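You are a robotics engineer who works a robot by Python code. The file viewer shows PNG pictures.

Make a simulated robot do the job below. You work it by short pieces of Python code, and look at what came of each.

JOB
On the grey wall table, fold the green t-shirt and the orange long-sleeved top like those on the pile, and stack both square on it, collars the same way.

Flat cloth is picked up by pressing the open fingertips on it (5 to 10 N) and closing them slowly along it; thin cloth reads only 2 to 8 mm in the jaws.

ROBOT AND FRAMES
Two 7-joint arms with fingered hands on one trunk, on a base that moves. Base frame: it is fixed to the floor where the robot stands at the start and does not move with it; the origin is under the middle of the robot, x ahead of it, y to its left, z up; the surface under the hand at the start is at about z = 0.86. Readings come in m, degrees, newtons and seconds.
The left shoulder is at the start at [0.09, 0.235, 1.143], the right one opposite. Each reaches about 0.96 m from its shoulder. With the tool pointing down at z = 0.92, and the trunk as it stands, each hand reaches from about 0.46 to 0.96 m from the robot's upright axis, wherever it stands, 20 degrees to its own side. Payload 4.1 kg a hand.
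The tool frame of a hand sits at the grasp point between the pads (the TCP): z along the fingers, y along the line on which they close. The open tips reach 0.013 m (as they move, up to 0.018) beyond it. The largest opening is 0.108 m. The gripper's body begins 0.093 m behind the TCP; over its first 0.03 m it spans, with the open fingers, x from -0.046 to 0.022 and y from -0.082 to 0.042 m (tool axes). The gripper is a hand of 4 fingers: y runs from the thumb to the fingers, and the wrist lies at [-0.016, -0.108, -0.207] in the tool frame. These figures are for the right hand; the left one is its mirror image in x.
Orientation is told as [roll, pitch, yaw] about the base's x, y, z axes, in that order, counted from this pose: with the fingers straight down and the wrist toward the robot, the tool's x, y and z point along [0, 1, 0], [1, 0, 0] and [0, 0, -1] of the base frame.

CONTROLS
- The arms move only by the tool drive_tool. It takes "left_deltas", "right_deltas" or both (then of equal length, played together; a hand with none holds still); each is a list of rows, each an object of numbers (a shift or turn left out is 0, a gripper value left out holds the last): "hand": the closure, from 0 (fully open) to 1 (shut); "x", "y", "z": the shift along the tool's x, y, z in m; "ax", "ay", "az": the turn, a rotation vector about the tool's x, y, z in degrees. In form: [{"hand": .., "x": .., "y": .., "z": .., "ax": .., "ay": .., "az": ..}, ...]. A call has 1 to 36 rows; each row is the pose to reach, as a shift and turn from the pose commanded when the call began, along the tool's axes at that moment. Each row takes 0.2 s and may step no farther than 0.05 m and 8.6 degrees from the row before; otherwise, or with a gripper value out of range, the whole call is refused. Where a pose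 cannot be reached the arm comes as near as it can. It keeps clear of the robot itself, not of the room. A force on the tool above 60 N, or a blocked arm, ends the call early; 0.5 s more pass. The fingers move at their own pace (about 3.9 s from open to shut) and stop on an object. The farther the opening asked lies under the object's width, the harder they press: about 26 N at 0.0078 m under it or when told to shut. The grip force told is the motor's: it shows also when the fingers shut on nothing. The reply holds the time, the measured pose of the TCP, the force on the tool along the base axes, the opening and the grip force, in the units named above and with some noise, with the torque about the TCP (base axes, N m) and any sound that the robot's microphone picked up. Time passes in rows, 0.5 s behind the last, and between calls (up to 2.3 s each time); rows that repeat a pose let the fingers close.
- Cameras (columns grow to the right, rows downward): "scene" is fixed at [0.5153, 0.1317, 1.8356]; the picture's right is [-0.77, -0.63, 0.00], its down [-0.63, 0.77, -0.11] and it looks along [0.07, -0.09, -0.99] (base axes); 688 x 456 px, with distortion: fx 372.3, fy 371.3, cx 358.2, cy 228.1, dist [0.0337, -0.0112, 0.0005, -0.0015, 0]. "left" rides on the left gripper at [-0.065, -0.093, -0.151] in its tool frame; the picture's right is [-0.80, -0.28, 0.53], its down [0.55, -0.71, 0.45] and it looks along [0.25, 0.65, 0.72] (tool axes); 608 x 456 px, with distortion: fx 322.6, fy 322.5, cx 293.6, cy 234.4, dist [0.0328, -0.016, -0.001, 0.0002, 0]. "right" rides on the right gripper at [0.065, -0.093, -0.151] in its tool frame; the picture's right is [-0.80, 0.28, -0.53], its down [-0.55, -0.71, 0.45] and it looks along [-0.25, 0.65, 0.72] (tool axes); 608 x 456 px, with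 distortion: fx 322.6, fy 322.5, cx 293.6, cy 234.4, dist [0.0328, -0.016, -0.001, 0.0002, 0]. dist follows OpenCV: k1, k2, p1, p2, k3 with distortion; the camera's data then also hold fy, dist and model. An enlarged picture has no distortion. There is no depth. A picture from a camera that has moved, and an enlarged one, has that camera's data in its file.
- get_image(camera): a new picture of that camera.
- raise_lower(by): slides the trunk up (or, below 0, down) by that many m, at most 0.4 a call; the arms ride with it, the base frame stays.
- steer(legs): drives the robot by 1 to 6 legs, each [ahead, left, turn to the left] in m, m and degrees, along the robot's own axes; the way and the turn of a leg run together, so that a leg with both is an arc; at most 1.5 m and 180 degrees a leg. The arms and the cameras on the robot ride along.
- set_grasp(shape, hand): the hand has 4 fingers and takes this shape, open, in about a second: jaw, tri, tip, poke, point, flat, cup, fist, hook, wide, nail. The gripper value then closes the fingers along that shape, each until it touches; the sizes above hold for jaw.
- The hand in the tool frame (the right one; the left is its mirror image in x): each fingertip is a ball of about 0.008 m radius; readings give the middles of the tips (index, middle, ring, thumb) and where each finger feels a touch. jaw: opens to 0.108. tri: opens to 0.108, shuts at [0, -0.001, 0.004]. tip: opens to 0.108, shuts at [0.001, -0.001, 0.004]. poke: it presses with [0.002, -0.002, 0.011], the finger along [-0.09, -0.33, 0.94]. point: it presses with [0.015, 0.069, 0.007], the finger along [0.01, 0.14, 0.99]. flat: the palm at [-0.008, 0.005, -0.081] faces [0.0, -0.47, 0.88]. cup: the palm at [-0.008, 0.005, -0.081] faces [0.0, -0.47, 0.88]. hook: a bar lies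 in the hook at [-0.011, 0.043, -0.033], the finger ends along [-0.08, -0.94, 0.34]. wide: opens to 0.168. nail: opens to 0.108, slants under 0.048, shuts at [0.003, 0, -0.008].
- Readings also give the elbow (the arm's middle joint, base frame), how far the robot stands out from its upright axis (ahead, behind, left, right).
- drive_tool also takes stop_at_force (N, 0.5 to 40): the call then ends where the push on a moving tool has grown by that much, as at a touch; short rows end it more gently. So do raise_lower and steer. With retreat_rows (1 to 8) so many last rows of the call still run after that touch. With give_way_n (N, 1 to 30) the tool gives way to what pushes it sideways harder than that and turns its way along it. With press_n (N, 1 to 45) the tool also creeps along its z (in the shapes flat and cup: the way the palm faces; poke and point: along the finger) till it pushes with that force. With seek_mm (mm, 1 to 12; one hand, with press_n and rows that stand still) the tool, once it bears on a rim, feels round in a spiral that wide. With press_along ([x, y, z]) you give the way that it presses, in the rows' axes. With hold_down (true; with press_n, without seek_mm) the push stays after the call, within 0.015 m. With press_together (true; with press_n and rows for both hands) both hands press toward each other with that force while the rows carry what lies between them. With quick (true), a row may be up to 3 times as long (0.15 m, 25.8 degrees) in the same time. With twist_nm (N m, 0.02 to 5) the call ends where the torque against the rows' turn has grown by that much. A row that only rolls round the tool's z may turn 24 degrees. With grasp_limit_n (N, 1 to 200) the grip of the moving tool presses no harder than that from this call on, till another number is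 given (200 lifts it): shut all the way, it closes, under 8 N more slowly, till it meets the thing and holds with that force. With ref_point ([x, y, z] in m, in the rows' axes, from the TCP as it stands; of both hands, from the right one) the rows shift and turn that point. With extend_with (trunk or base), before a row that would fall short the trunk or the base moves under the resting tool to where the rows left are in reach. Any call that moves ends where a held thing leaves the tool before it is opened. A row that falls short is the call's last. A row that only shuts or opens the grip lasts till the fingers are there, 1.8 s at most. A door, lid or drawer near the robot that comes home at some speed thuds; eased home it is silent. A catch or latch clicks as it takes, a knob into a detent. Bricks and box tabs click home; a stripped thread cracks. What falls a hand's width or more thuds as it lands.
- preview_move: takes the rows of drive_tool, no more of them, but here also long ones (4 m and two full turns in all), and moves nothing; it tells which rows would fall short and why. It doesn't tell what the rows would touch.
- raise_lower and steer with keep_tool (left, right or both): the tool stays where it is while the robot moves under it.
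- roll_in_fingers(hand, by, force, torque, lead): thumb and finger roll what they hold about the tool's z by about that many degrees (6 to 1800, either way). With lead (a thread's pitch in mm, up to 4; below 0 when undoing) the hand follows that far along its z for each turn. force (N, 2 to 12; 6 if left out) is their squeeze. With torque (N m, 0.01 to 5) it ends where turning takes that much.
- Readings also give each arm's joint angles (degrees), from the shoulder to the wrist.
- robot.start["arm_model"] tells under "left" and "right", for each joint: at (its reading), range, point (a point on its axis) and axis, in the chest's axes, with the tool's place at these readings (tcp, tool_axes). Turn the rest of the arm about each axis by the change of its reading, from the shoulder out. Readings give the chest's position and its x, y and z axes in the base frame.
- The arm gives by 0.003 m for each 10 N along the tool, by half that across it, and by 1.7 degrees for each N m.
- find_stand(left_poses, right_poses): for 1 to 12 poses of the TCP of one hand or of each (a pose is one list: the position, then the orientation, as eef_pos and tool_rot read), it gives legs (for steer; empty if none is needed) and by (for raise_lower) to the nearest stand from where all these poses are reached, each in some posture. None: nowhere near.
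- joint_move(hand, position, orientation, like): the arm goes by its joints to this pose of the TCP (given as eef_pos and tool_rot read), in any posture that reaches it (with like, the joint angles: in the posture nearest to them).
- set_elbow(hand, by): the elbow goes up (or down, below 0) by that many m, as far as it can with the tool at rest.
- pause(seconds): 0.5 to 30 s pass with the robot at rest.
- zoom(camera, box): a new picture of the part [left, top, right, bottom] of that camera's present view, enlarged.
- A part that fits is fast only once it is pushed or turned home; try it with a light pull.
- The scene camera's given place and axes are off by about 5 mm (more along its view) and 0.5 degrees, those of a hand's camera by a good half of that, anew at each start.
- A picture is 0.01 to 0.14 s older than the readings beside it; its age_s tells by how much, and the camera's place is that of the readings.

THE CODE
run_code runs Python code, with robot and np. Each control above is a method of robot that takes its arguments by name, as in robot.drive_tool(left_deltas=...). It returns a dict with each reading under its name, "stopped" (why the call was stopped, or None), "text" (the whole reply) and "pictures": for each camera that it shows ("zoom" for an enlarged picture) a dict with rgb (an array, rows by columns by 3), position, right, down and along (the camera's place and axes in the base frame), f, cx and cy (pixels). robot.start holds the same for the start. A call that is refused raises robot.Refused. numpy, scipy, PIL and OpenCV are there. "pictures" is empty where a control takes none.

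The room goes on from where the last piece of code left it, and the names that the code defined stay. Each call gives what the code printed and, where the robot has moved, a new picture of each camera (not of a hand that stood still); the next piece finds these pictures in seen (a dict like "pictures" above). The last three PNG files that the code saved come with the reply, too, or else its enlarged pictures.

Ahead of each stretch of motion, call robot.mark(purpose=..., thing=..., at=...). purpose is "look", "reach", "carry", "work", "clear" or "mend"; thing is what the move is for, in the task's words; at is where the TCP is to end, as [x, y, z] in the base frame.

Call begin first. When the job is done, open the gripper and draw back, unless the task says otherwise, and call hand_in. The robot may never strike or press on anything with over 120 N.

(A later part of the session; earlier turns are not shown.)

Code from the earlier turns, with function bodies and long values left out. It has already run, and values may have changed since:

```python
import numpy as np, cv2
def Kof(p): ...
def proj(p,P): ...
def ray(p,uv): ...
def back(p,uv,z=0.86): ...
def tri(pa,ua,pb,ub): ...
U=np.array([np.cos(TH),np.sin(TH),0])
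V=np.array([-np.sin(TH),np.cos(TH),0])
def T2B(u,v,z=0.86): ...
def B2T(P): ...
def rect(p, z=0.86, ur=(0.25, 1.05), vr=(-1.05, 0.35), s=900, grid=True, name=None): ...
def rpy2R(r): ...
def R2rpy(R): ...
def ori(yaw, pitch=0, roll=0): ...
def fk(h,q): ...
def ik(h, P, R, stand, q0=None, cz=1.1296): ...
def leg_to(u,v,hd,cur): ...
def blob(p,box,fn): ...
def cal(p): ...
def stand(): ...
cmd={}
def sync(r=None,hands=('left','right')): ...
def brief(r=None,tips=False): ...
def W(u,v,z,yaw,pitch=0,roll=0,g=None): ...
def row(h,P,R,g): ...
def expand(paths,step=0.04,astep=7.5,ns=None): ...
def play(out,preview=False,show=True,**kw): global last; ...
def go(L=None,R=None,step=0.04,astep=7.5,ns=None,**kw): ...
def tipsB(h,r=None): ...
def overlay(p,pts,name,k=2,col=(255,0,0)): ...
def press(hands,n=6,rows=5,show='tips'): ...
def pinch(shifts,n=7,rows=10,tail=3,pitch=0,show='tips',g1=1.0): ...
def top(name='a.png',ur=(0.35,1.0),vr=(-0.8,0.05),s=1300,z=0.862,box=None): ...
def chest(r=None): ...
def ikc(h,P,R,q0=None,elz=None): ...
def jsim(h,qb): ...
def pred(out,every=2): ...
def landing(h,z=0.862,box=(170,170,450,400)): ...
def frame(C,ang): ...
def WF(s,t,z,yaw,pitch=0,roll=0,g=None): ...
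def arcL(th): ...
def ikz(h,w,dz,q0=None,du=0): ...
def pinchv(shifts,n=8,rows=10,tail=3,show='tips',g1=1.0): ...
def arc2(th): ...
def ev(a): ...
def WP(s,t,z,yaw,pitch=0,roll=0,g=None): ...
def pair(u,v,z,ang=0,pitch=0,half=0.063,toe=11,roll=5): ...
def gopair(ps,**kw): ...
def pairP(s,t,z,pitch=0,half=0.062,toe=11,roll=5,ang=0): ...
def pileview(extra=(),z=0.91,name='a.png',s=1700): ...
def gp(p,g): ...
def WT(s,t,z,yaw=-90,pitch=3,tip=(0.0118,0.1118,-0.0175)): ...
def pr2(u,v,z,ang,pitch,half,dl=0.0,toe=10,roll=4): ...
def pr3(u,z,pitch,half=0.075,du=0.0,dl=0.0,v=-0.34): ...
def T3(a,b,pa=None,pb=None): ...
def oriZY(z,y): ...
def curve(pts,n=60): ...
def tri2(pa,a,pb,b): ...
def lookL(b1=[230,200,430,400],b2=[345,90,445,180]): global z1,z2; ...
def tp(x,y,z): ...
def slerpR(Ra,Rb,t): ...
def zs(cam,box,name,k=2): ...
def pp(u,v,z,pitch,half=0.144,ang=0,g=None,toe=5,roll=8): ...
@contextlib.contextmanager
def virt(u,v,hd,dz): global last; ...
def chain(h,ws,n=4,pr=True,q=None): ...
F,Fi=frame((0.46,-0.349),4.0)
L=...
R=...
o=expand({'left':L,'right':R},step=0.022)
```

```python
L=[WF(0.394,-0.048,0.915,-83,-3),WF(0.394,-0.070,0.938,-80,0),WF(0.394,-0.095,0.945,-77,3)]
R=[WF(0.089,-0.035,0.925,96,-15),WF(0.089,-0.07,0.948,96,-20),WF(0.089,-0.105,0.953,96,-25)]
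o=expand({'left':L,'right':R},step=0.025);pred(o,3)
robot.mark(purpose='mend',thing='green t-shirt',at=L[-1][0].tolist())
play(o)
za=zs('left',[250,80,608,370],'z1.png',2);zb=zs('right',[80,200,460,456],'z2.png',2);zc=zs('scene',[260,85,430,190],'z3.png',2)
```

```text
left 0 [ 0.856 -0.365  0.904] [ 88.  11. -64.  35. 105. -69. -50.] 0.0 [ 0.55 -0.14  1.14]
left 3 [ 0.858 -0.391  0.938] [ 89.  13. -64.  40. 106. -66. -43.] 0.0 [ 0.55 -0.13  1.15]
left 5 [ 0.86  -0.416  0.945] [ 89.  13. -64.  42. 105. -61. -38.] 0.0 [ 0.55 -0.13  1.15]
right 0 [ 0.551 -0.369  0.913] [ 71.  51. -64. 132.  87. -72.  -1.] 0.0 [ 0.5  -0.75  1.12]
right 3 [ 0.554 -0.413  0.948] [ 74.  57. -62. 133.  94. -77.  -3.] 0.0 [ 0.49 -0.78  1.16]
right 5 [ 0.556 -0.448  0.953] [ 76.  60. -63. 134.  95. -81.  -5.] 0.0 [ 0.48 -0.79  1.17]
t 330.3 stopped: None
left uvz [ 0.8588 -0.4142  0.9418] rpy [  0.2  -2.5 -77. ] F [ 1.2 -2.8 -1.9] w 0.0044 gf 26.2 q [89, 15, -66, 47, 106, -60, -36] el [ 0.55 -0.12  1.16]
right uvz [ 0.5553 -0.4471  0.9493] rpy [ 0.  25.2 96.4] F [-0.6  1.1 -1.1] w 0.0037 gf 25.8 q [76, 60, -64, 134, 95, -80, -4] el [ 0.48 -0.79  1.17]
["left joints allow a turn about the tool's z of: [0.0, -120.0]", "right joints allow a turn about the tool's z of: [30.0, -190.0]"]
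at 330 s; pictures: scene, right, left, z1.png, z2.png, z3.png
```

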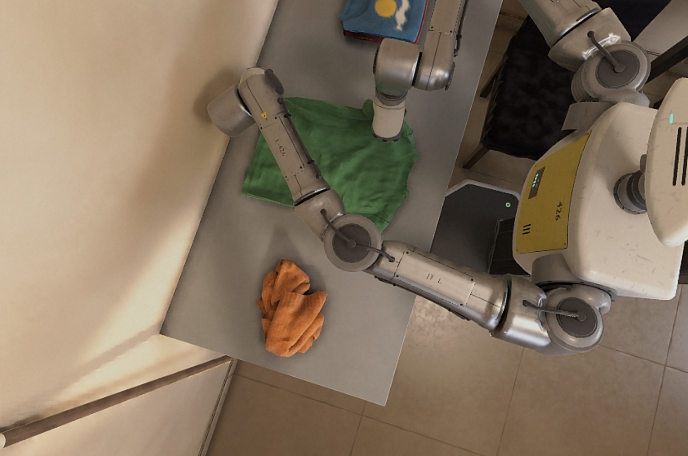

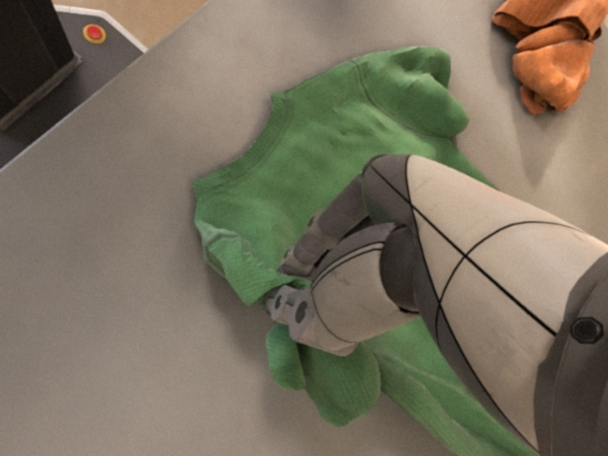

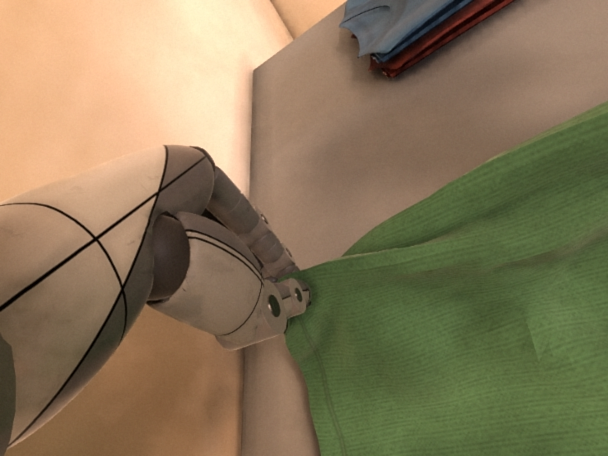

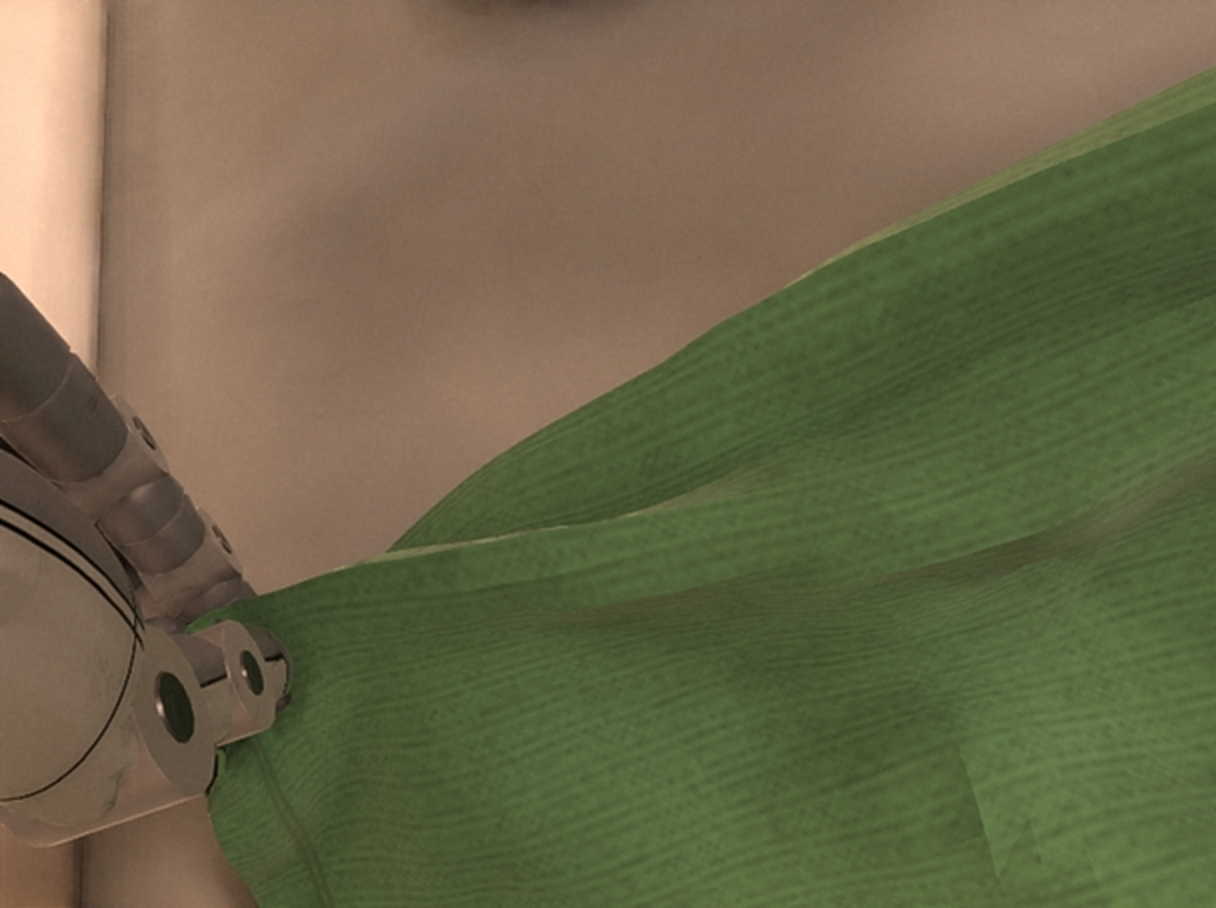

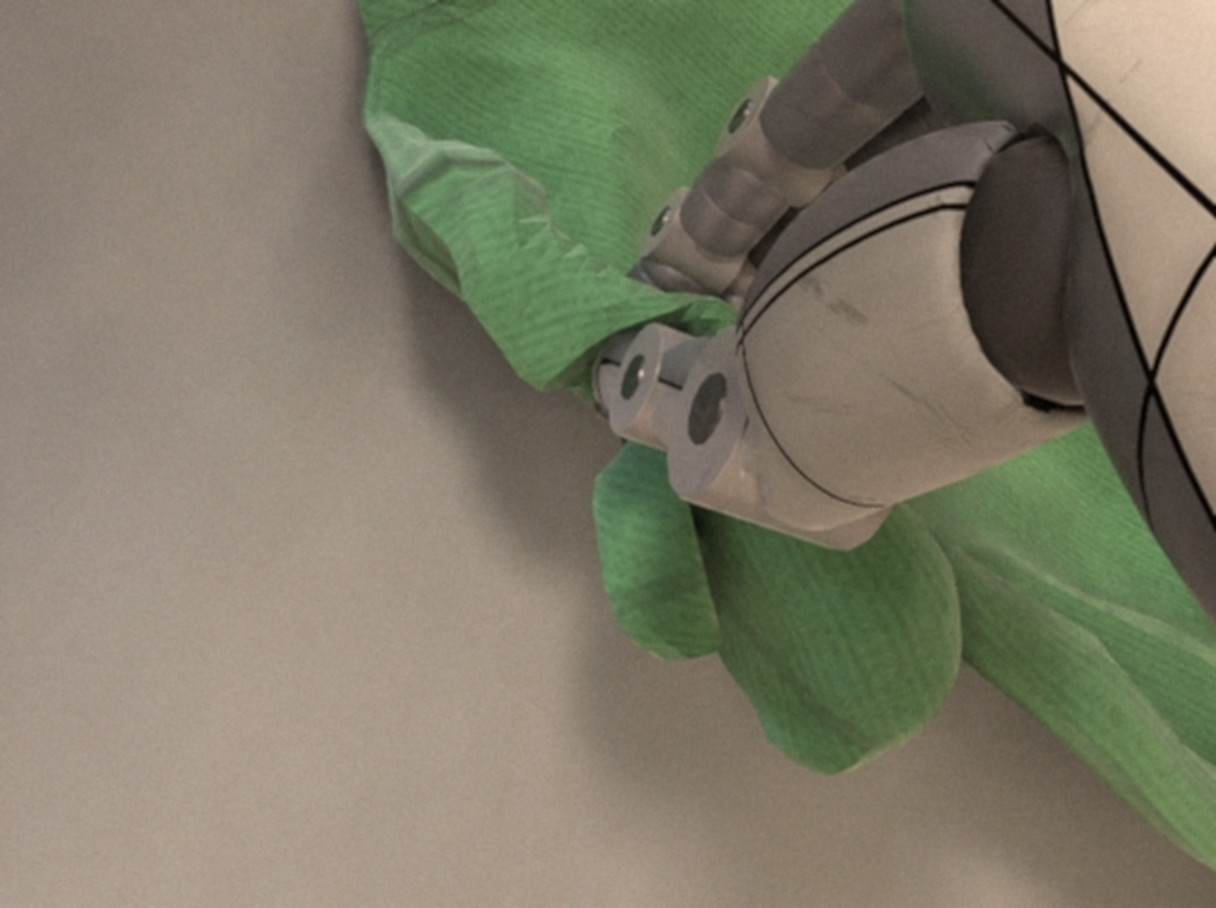

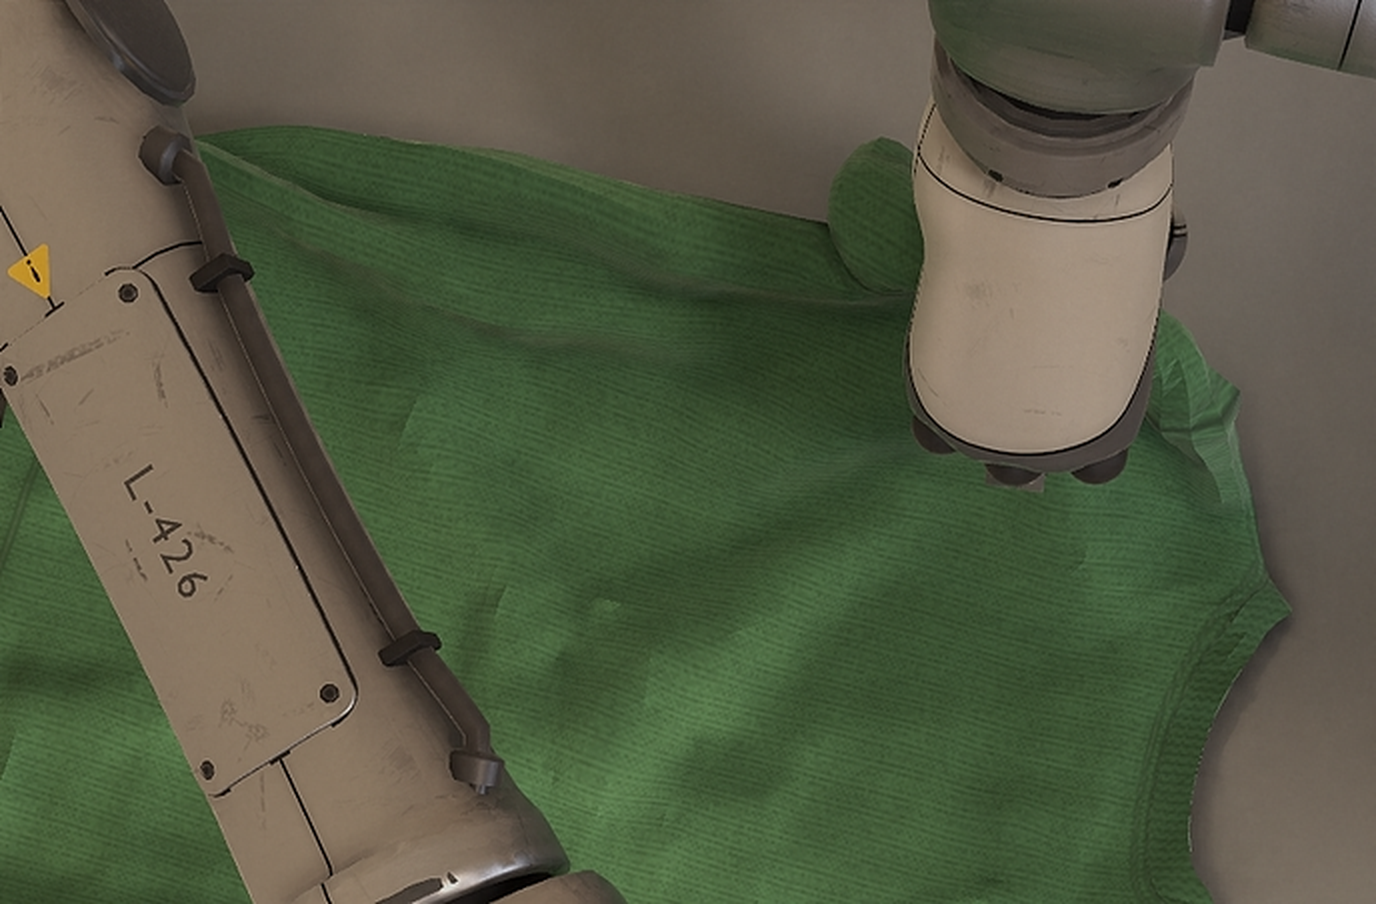

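```python
L=[WF(0.395,-0.112,0.930,-76,3),WF(0.396,-0.126,0.912,-75,3),WF(0.397,-0.134,0.897,-74,3)]+[WF(0.397,-0.134,0.897,-74,3)]*6
R=[WF(0.089,-0.132,0.938,96,-25),WF(0.089,-0.150,0.916,96,-22),WF(0.089,-0.150,0.893,96,-15),
   WF(0.089,-0.153,0.890,96,-12,0,0.88),WF(0.089,-0.160,0.890,96,-10,0,0.76),WF(0.089,-0.175,0.891,96,-8,0,0.68),WF(0.089,-0.195,0.896,96,-5,0,0.66),WF(0.092,-0.212,0.915,92,-2,0,0.66),WF(0.10,-0.225,0.95,85,0,0,0.66)]
o=expand({'left':L,'right':R},step=0.03)
robot.mark(purpose='mend',thing='green t-shirt',at=R[-1][0].tolist())
play(o)
zb=zs('right',[100,100,460,400],'z2.png',2);top('a.png',ur=(0.40,0.96),vr=(-0.68,-0.05))
```

```text
t 333.8 stopped: None
left uvz [ 0.8664 -0.4541  0.8929] rpy [  0.   -2.7 -74.1] F [ 0.1  0.8 -0.5] w 0.0044 gf 26.0 q [89, 2, -63, 26, 104, -59, -44] el [ 0.53 -0.2   1.13]
right uvz [ 0.5746 -0.5655  0.9463] rpy [-0.2  0.2 85.3] F [ 0.1 -0.4 -0.7] w 0.0335 gf 0.1 q [56, 87, -52, 131, 114, -55, -33] el [ 0.33 -0.91  1.19]
["left joints allow a turn about the tool's z of: [0.0, 0.0]", "right joints allow a turn about the tool's z of: [40.0, -180.0]"]
at 334 s; pictures: scene, right, left, z2.png, a.png
```

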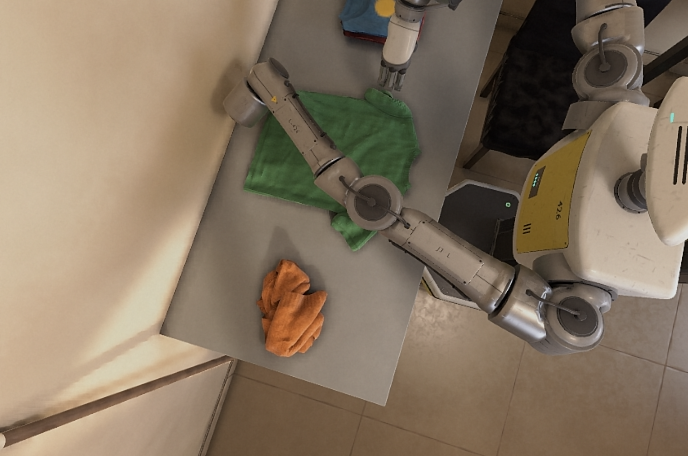

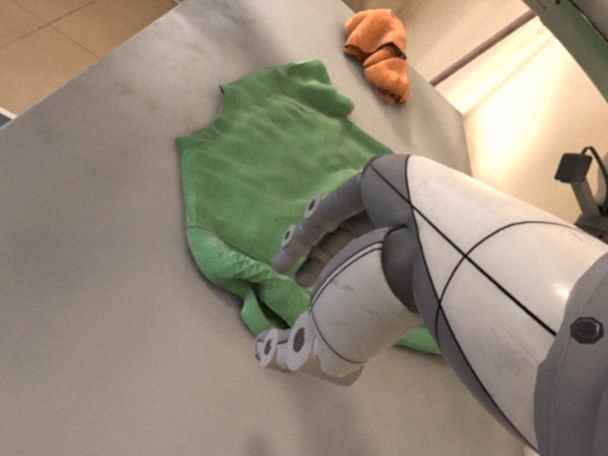

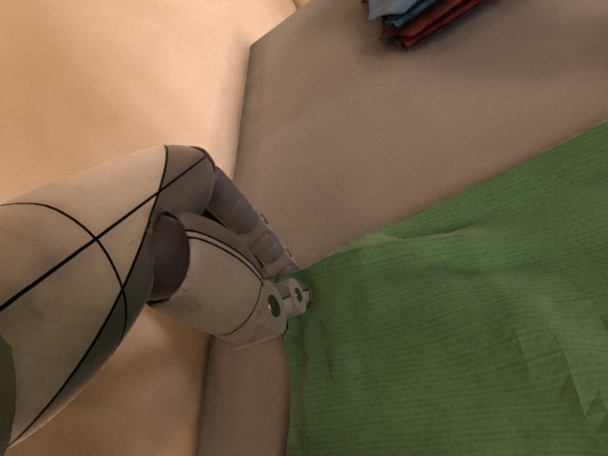

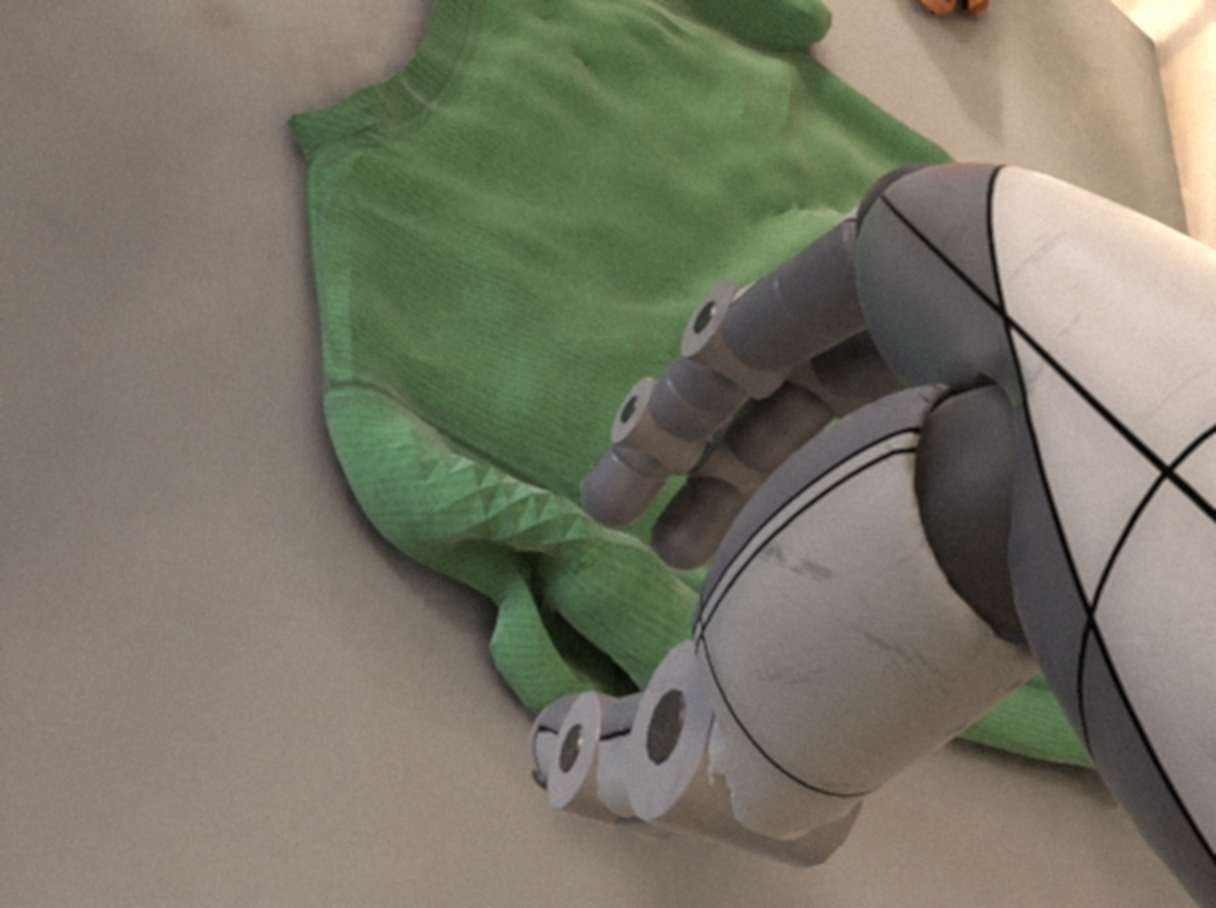

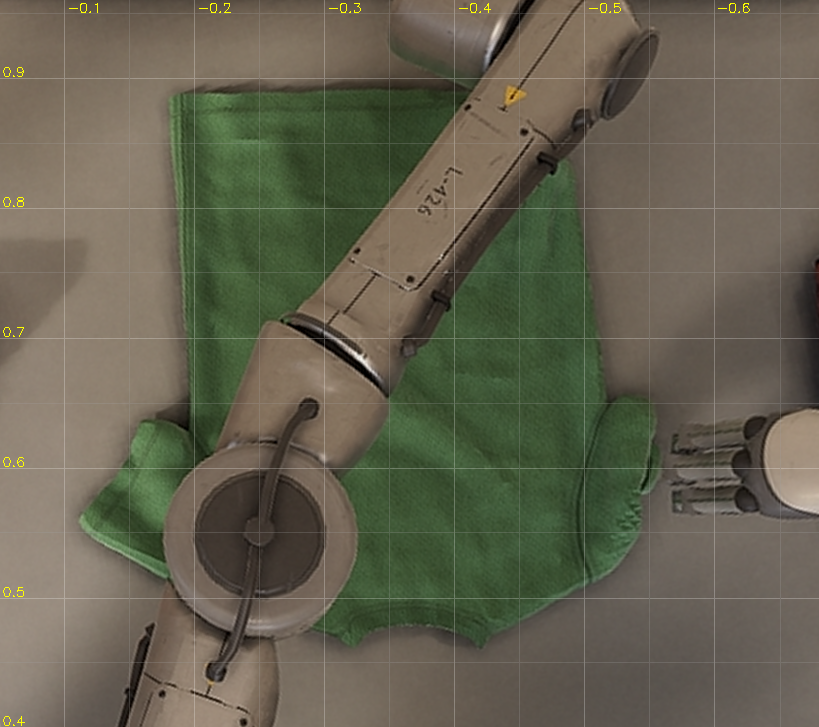

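```python
zc=zs('scene',[345,72,425,128],'z3.png',2)
zb=zs('right',[180,220,340,360],'z2.png',2)
rect(cal(zc),z=0.87,ur=(0.48,0.70),vr=(-0.62,-0.44),s=4500,name='a.png')
```

```text
at 334 s; pictures: z3.png, z2.png, a.png
```

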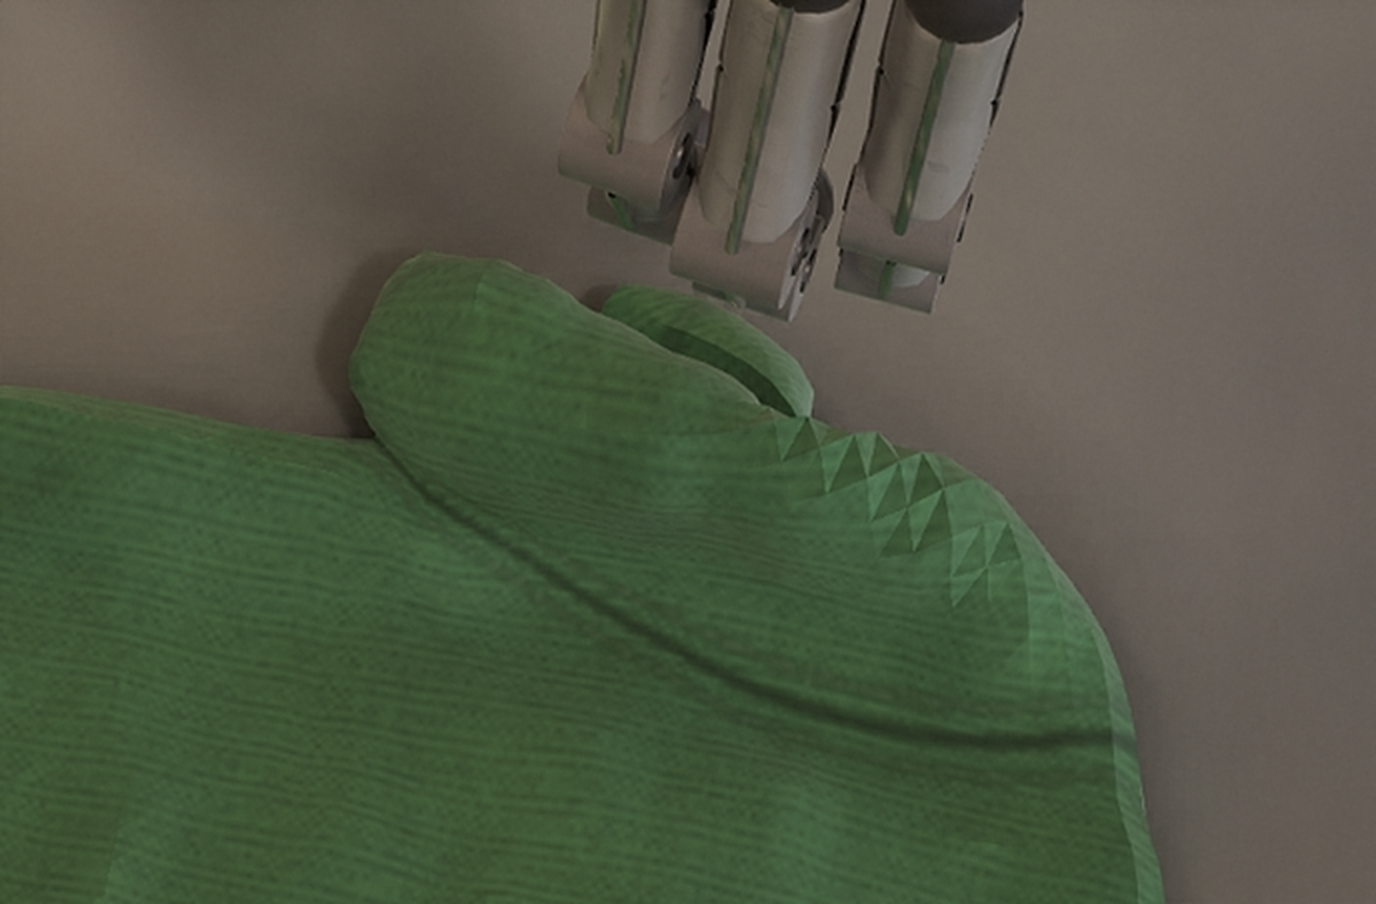

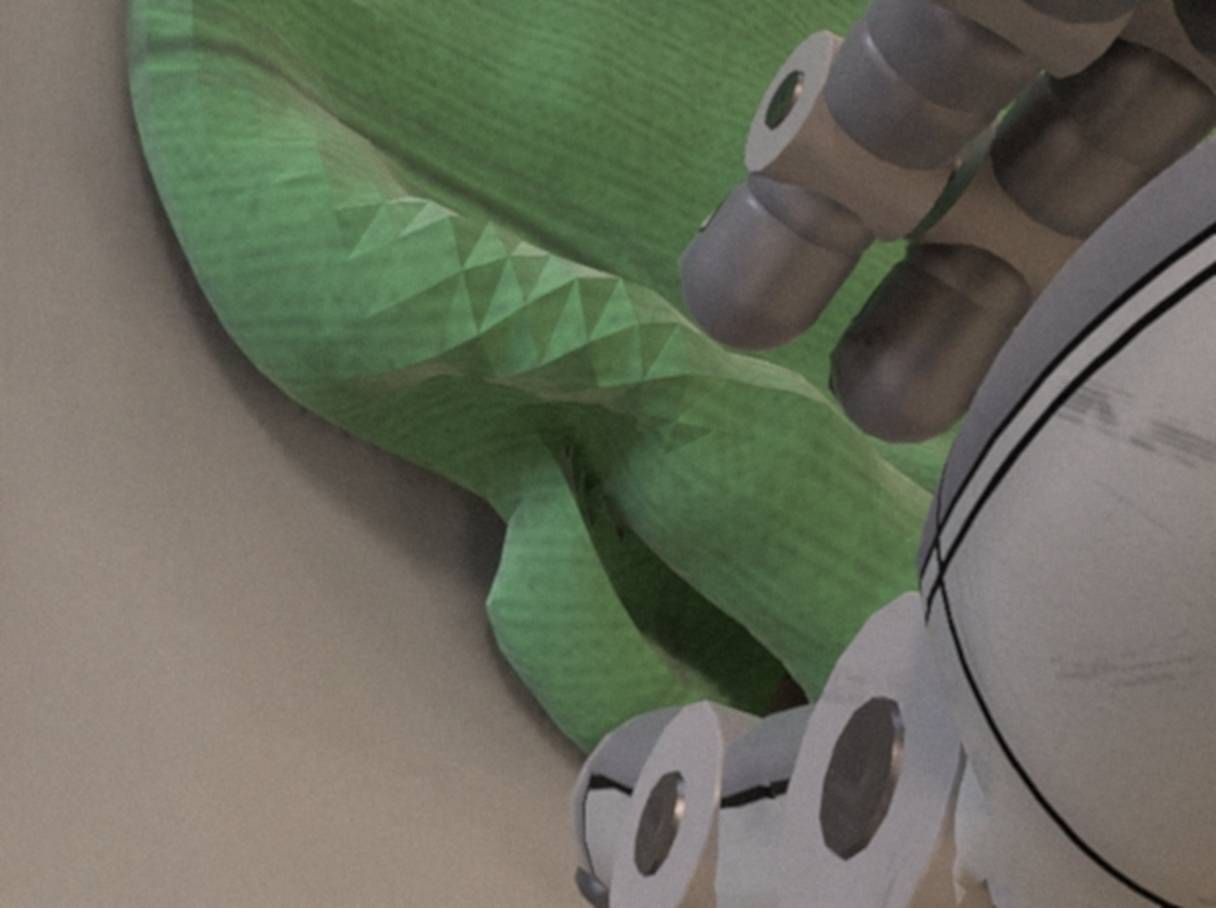

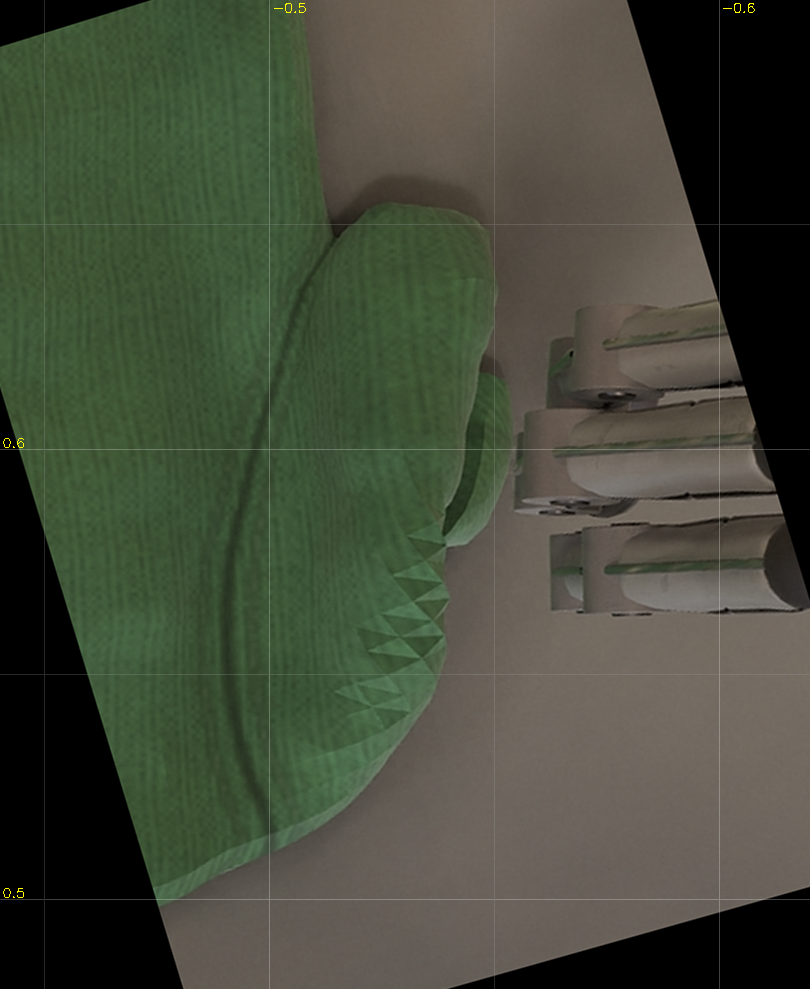

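```python
def WTh(u,v,z,yaw,pitch,tip=(-0.001,-0.026,0.003),roll=0,g=None):
    R=ori(yaw,pitch,roll);return (T2B(u,v,z)-R@np.array(tip),R,g)
R=[WTh(0.598,-0.556,0.92,90,22),WTh(0.598,-0.555,0.878,90,22)]
o=expand({'right':R},step=0.03);pred(o,3)
robot.mark(purpose='mend',thing='green t-shirt',at=R[-1][0].tolist())
play(o)
press(('right',),4,4)
zb=zs('right',[180,260,380,420],'z2.png',1.5)
```

```text
right 0 [ 0.581 -0.558  0.946] [ 54.  86. -50. 127. 119. -53. -40.] 0.0 [ 0.33 -0.91  1.18]
right 3 [ 0.597 -0.533  0.933] [ 43.  80. -41. 118. 134. -51. -59.] 0.0 [ 0.33 -0.91  1.13]
right 5 [ 0.597 -0.532  0.891] [ 41.  78. -43. 116. 132. -50. -62.] 0.0 [ 0.34 -0.9   1.1 ]
t 335.6 stopped: None
left uvz [ 0.8664 -0.4542  0.8931] rpy [  0.   -2.7 -74.1] F [-0.6 -0.2 -1.4] w 0.0044 gf 26.1 q [89, 2, -63, 26, 104, -59, -43] el [ 0.53 -0.2   1.13]
right uvz [ 0.5963 -0.5314  0.8867] rpy [  0.1 -21.6  90.2] F [ 0.9 -2.   0.7] w 0.0336 gf 0.0 q [43, 79, -47, 117, 133, -48, -63] el [ 0.34 -0.9   1.12]
["right joints allow a turn about the tool's z of: [30.0, -160.0]"]
t 336.9 stopped: None
left uvz [ 0.8664 -0.4541  0.8929] rpy [  0.   -2.7 -74.1] F [-0.5 -0.1 -1.4] w 0.0044 gf 26.3 q [89, 2, -63, 26, 104, -59, -43] el [ 0.53 -0.2   1.13]
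   tips [[-0.0016, 0.0122, 0.0054], [0.0112, 0.0065, 0.0025], [0.0272, 0.0044, -0.0001], [-0.0032, 0.0002, -0.0013]] {}
right uvz [ 0.5958 -0.5311  0.8847] rpy [  0.1 -21.5  90.2] F [ 1.2 -1.7  1.7] w 0.0337 gf 0.1 q [43, 79, -47, 117, 133, -48, -63] el [ 0.34 -0.9   1.12]
   tips [[0.0096, 0.0262, 0.0049], [-0.0099, 0.0263, 0.0053], [-0.0274, 0.0259, -0.0004], [-0.0019, -0.0264, 0.0027]] {}
["right joints allow a turn about the tool's z of: [30.0, -160.0]"]
at 337 s; pictures: scene, right, z2.png
```

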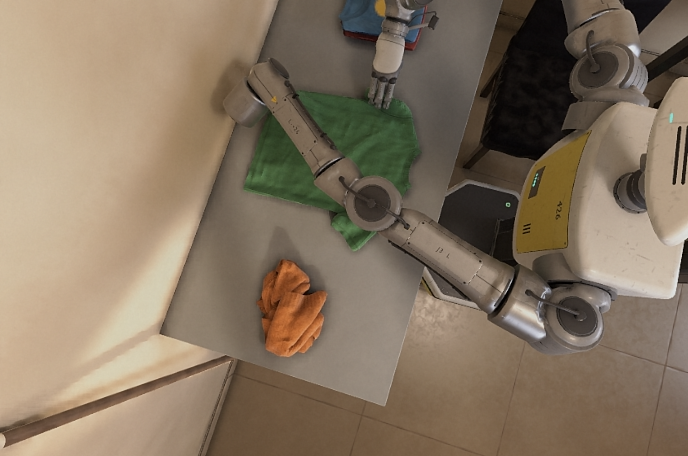

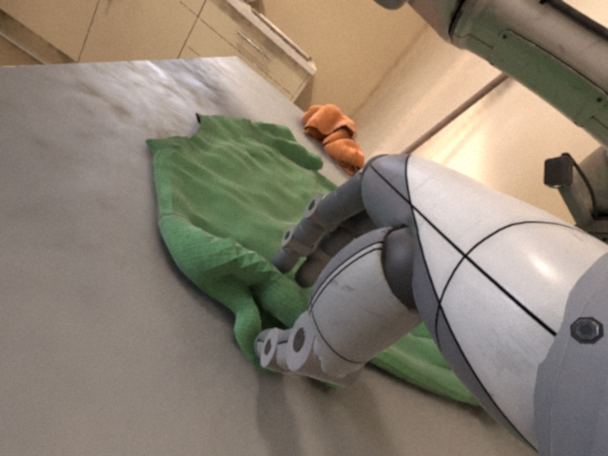

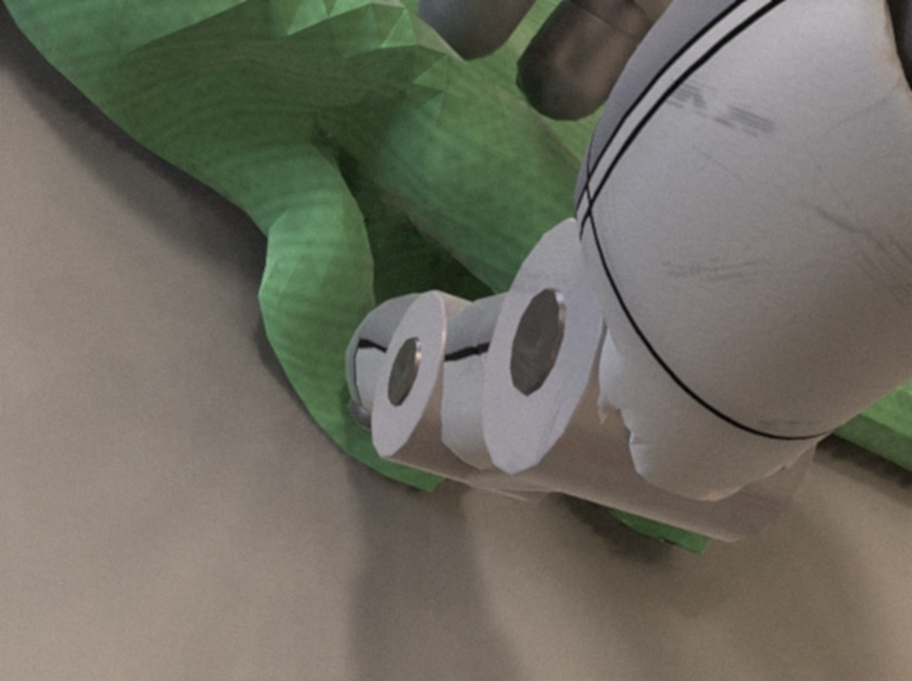

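```python
P,R_=cmd['right']
rows=[(P-V*0.045*i/8+U*0.002*i/8,R_,None) for i in range(0,9)]
robot.mark(purpose='mend',thing='green t-shirt',at=rows[-1][0].tolist())
play({'right':rows},press_n=4,press_along=(R_.T@np.array([0,0,-1.0])).tolist())
zb=zs('right',[130,200,430,430],'z2.png',1.5);zc=zs('scene',[345,62,435,128],'z3.png',1.5)
```

```text
t 339.2 stopped: None
left uvz [ 0.866 -0.454  0.893] rpy [  0.   -2.7 -74.1] F [-0.6 -0.1 -1.4] w 0.0044 gf 26.1 q [89, 2, -63, 26, 104, -59, -43] el [ 0.53 -0.2   1.13]
right uvz [ 0.5976 -0.5754  0.8832] rpy [  0.1 -21.5  90.2] F [2.1 0.9 5.7] w 0.0365 gf 0.0 q [39, 81, -43, 113, 138, -54, -70] el [ 0.32 -0.91  1.12]
["right joints allow a turn about the tool's z of: [40.0, -150.0]"]
at 339 s; pictures: scene, right, z2.png, z3.png
```

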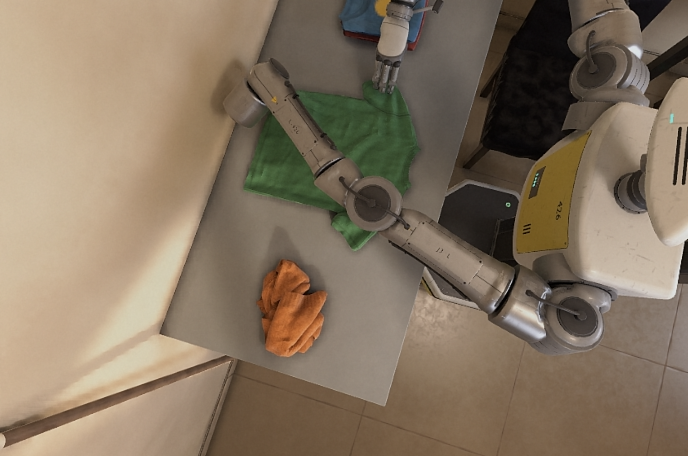

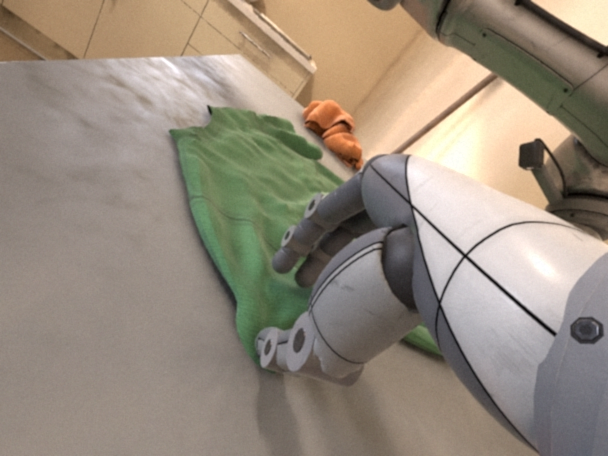

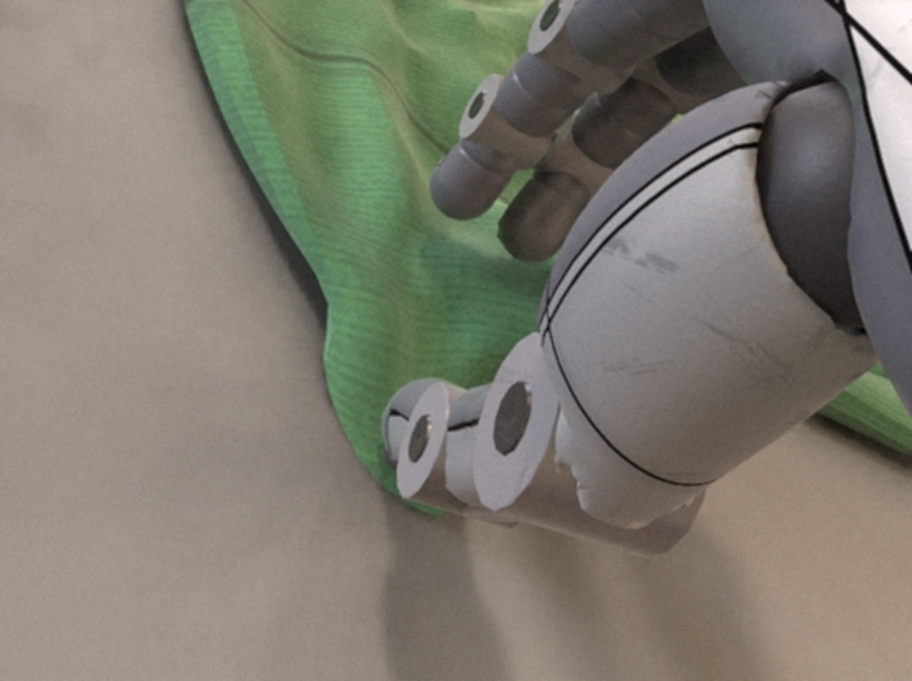

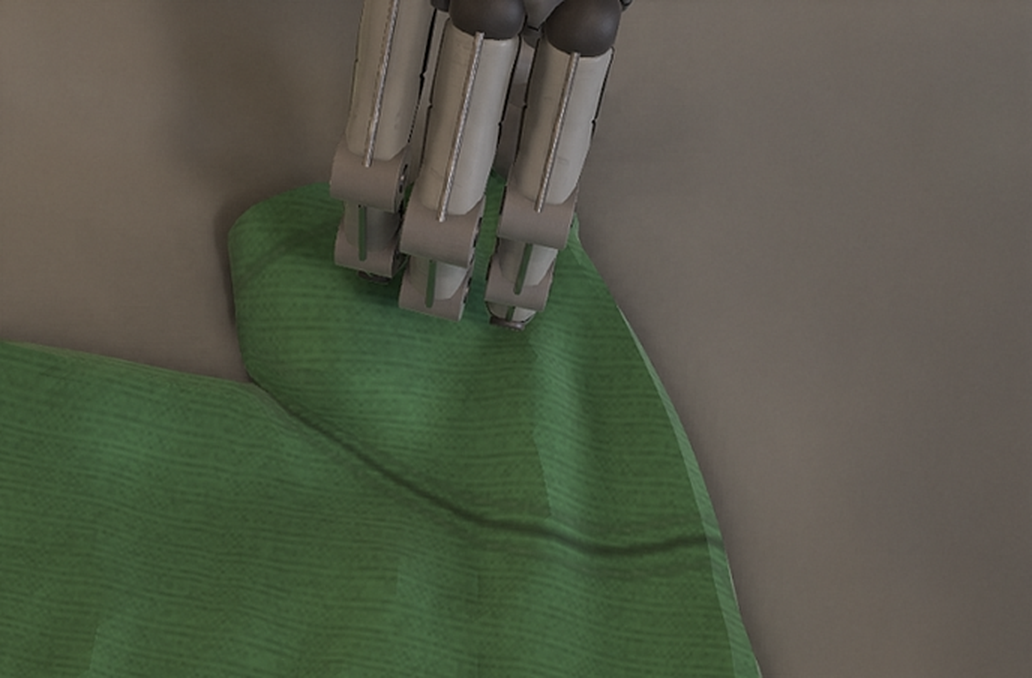

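```python
P,R_=cmd['right'];th=B2T(P+R_@np.array([-0.001,-0.027,0.003]))[0];print(th)
R=[WTh(th[0]+0.002,th[1],th[2]+0.002,106,2,tip=(-0.001,-0.026,0.003),g=0.67)]
o=expand({'right':R},step=0.03,astep=7)
robot.mark(purpose='reach',thing='green t-shirt',at=R[-1][0].tolist())
play(o,show=False)
press(('right',),7,4)
pinch({'right':0.017},n=8,rows=10)
zb=zs('right',[130,200,430,430],'z2.png',1.5);top('a.png',ur=(0.40,0.96),vr=(-0.68,-0.05))
```

```text
[ 0.59868352 -0.59946699  0.87051159]
t 342.0 stopped: None
left uvz [ 0.8662 -0.4541  0.8931] rpy [  0.   -2.7 -74.1] F [-0.3 -0.4 -0.7] w 0.0044 gf 26.3 q [89, 2, -63, 26, 104, -59, -43] el [ 0.53 -0.2   1.13]
   tips [[-0.0016, 0.0122, 0.0054], [0.0112, 0.0065, 0.0025], [0.0272, 0.0044, -0.0001], [-0.0032, 0.0002, -0.0013]] {}
right uvz [ 0.5932 -0.5751  0.8747] rpy [ -0.5  -2.1 106. ] F [ 0.4 -3.2  5.9] w 0.0358 gf 0.0 q [50, 77, -51, 117, 119, -66, -61] el [ 0.37 -0.89  1.13]
   tips [[0.0096, 0.0262, 0.0049], [-0.0097, 0.025, 0.0044], [-0.0274, 0.0259, -0.0004], [-0.0023, -0.0255, 0.0028]] {}
["right joints allow a turn about the tool's z of: [180.0, -150.0]"]
t 345.1 stopped: None
left uvz [ 0.8659 -0.4537  0.893 ] rpy [  0.   -2.7 -74. ] F [-1.5 -0.6  0.5] w 0.0044 gf 25.8 q [89, 2, -63, 26, 104, -59, -43] el [ 0.53 -0.2   1.13]
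   tips [[-0.0016, 0.0122, 0.0054], [0.0112, 0.0065, 0.0025], [0.0272, 0.0044, -0.0001], [-0.0032, 0.0002, -0.0013]] {}
right uvz [ 0.5888 -0.558   0.8729] rpy [ -0.4  -2.5 106. ] F [ 0.1 -0.8  7.8] w 0.0033 gf 26.0 q [51, 76, -51, 119, 118, -65, -59] el [ 0.37 -0.88  1.12]
   tips [[0.0152, 0.0048, 0.0032], [-0.0105, 0.0094, 0.0046], [-0.0272, 0.005, 0.0014], [0.0026, -0.0033, 0.0004]] {}
["right joints allow a turn about the tool's z of: [90.0, -150.0]"]
at 346 s; pictures: scene, right, z2.png, a.png
```

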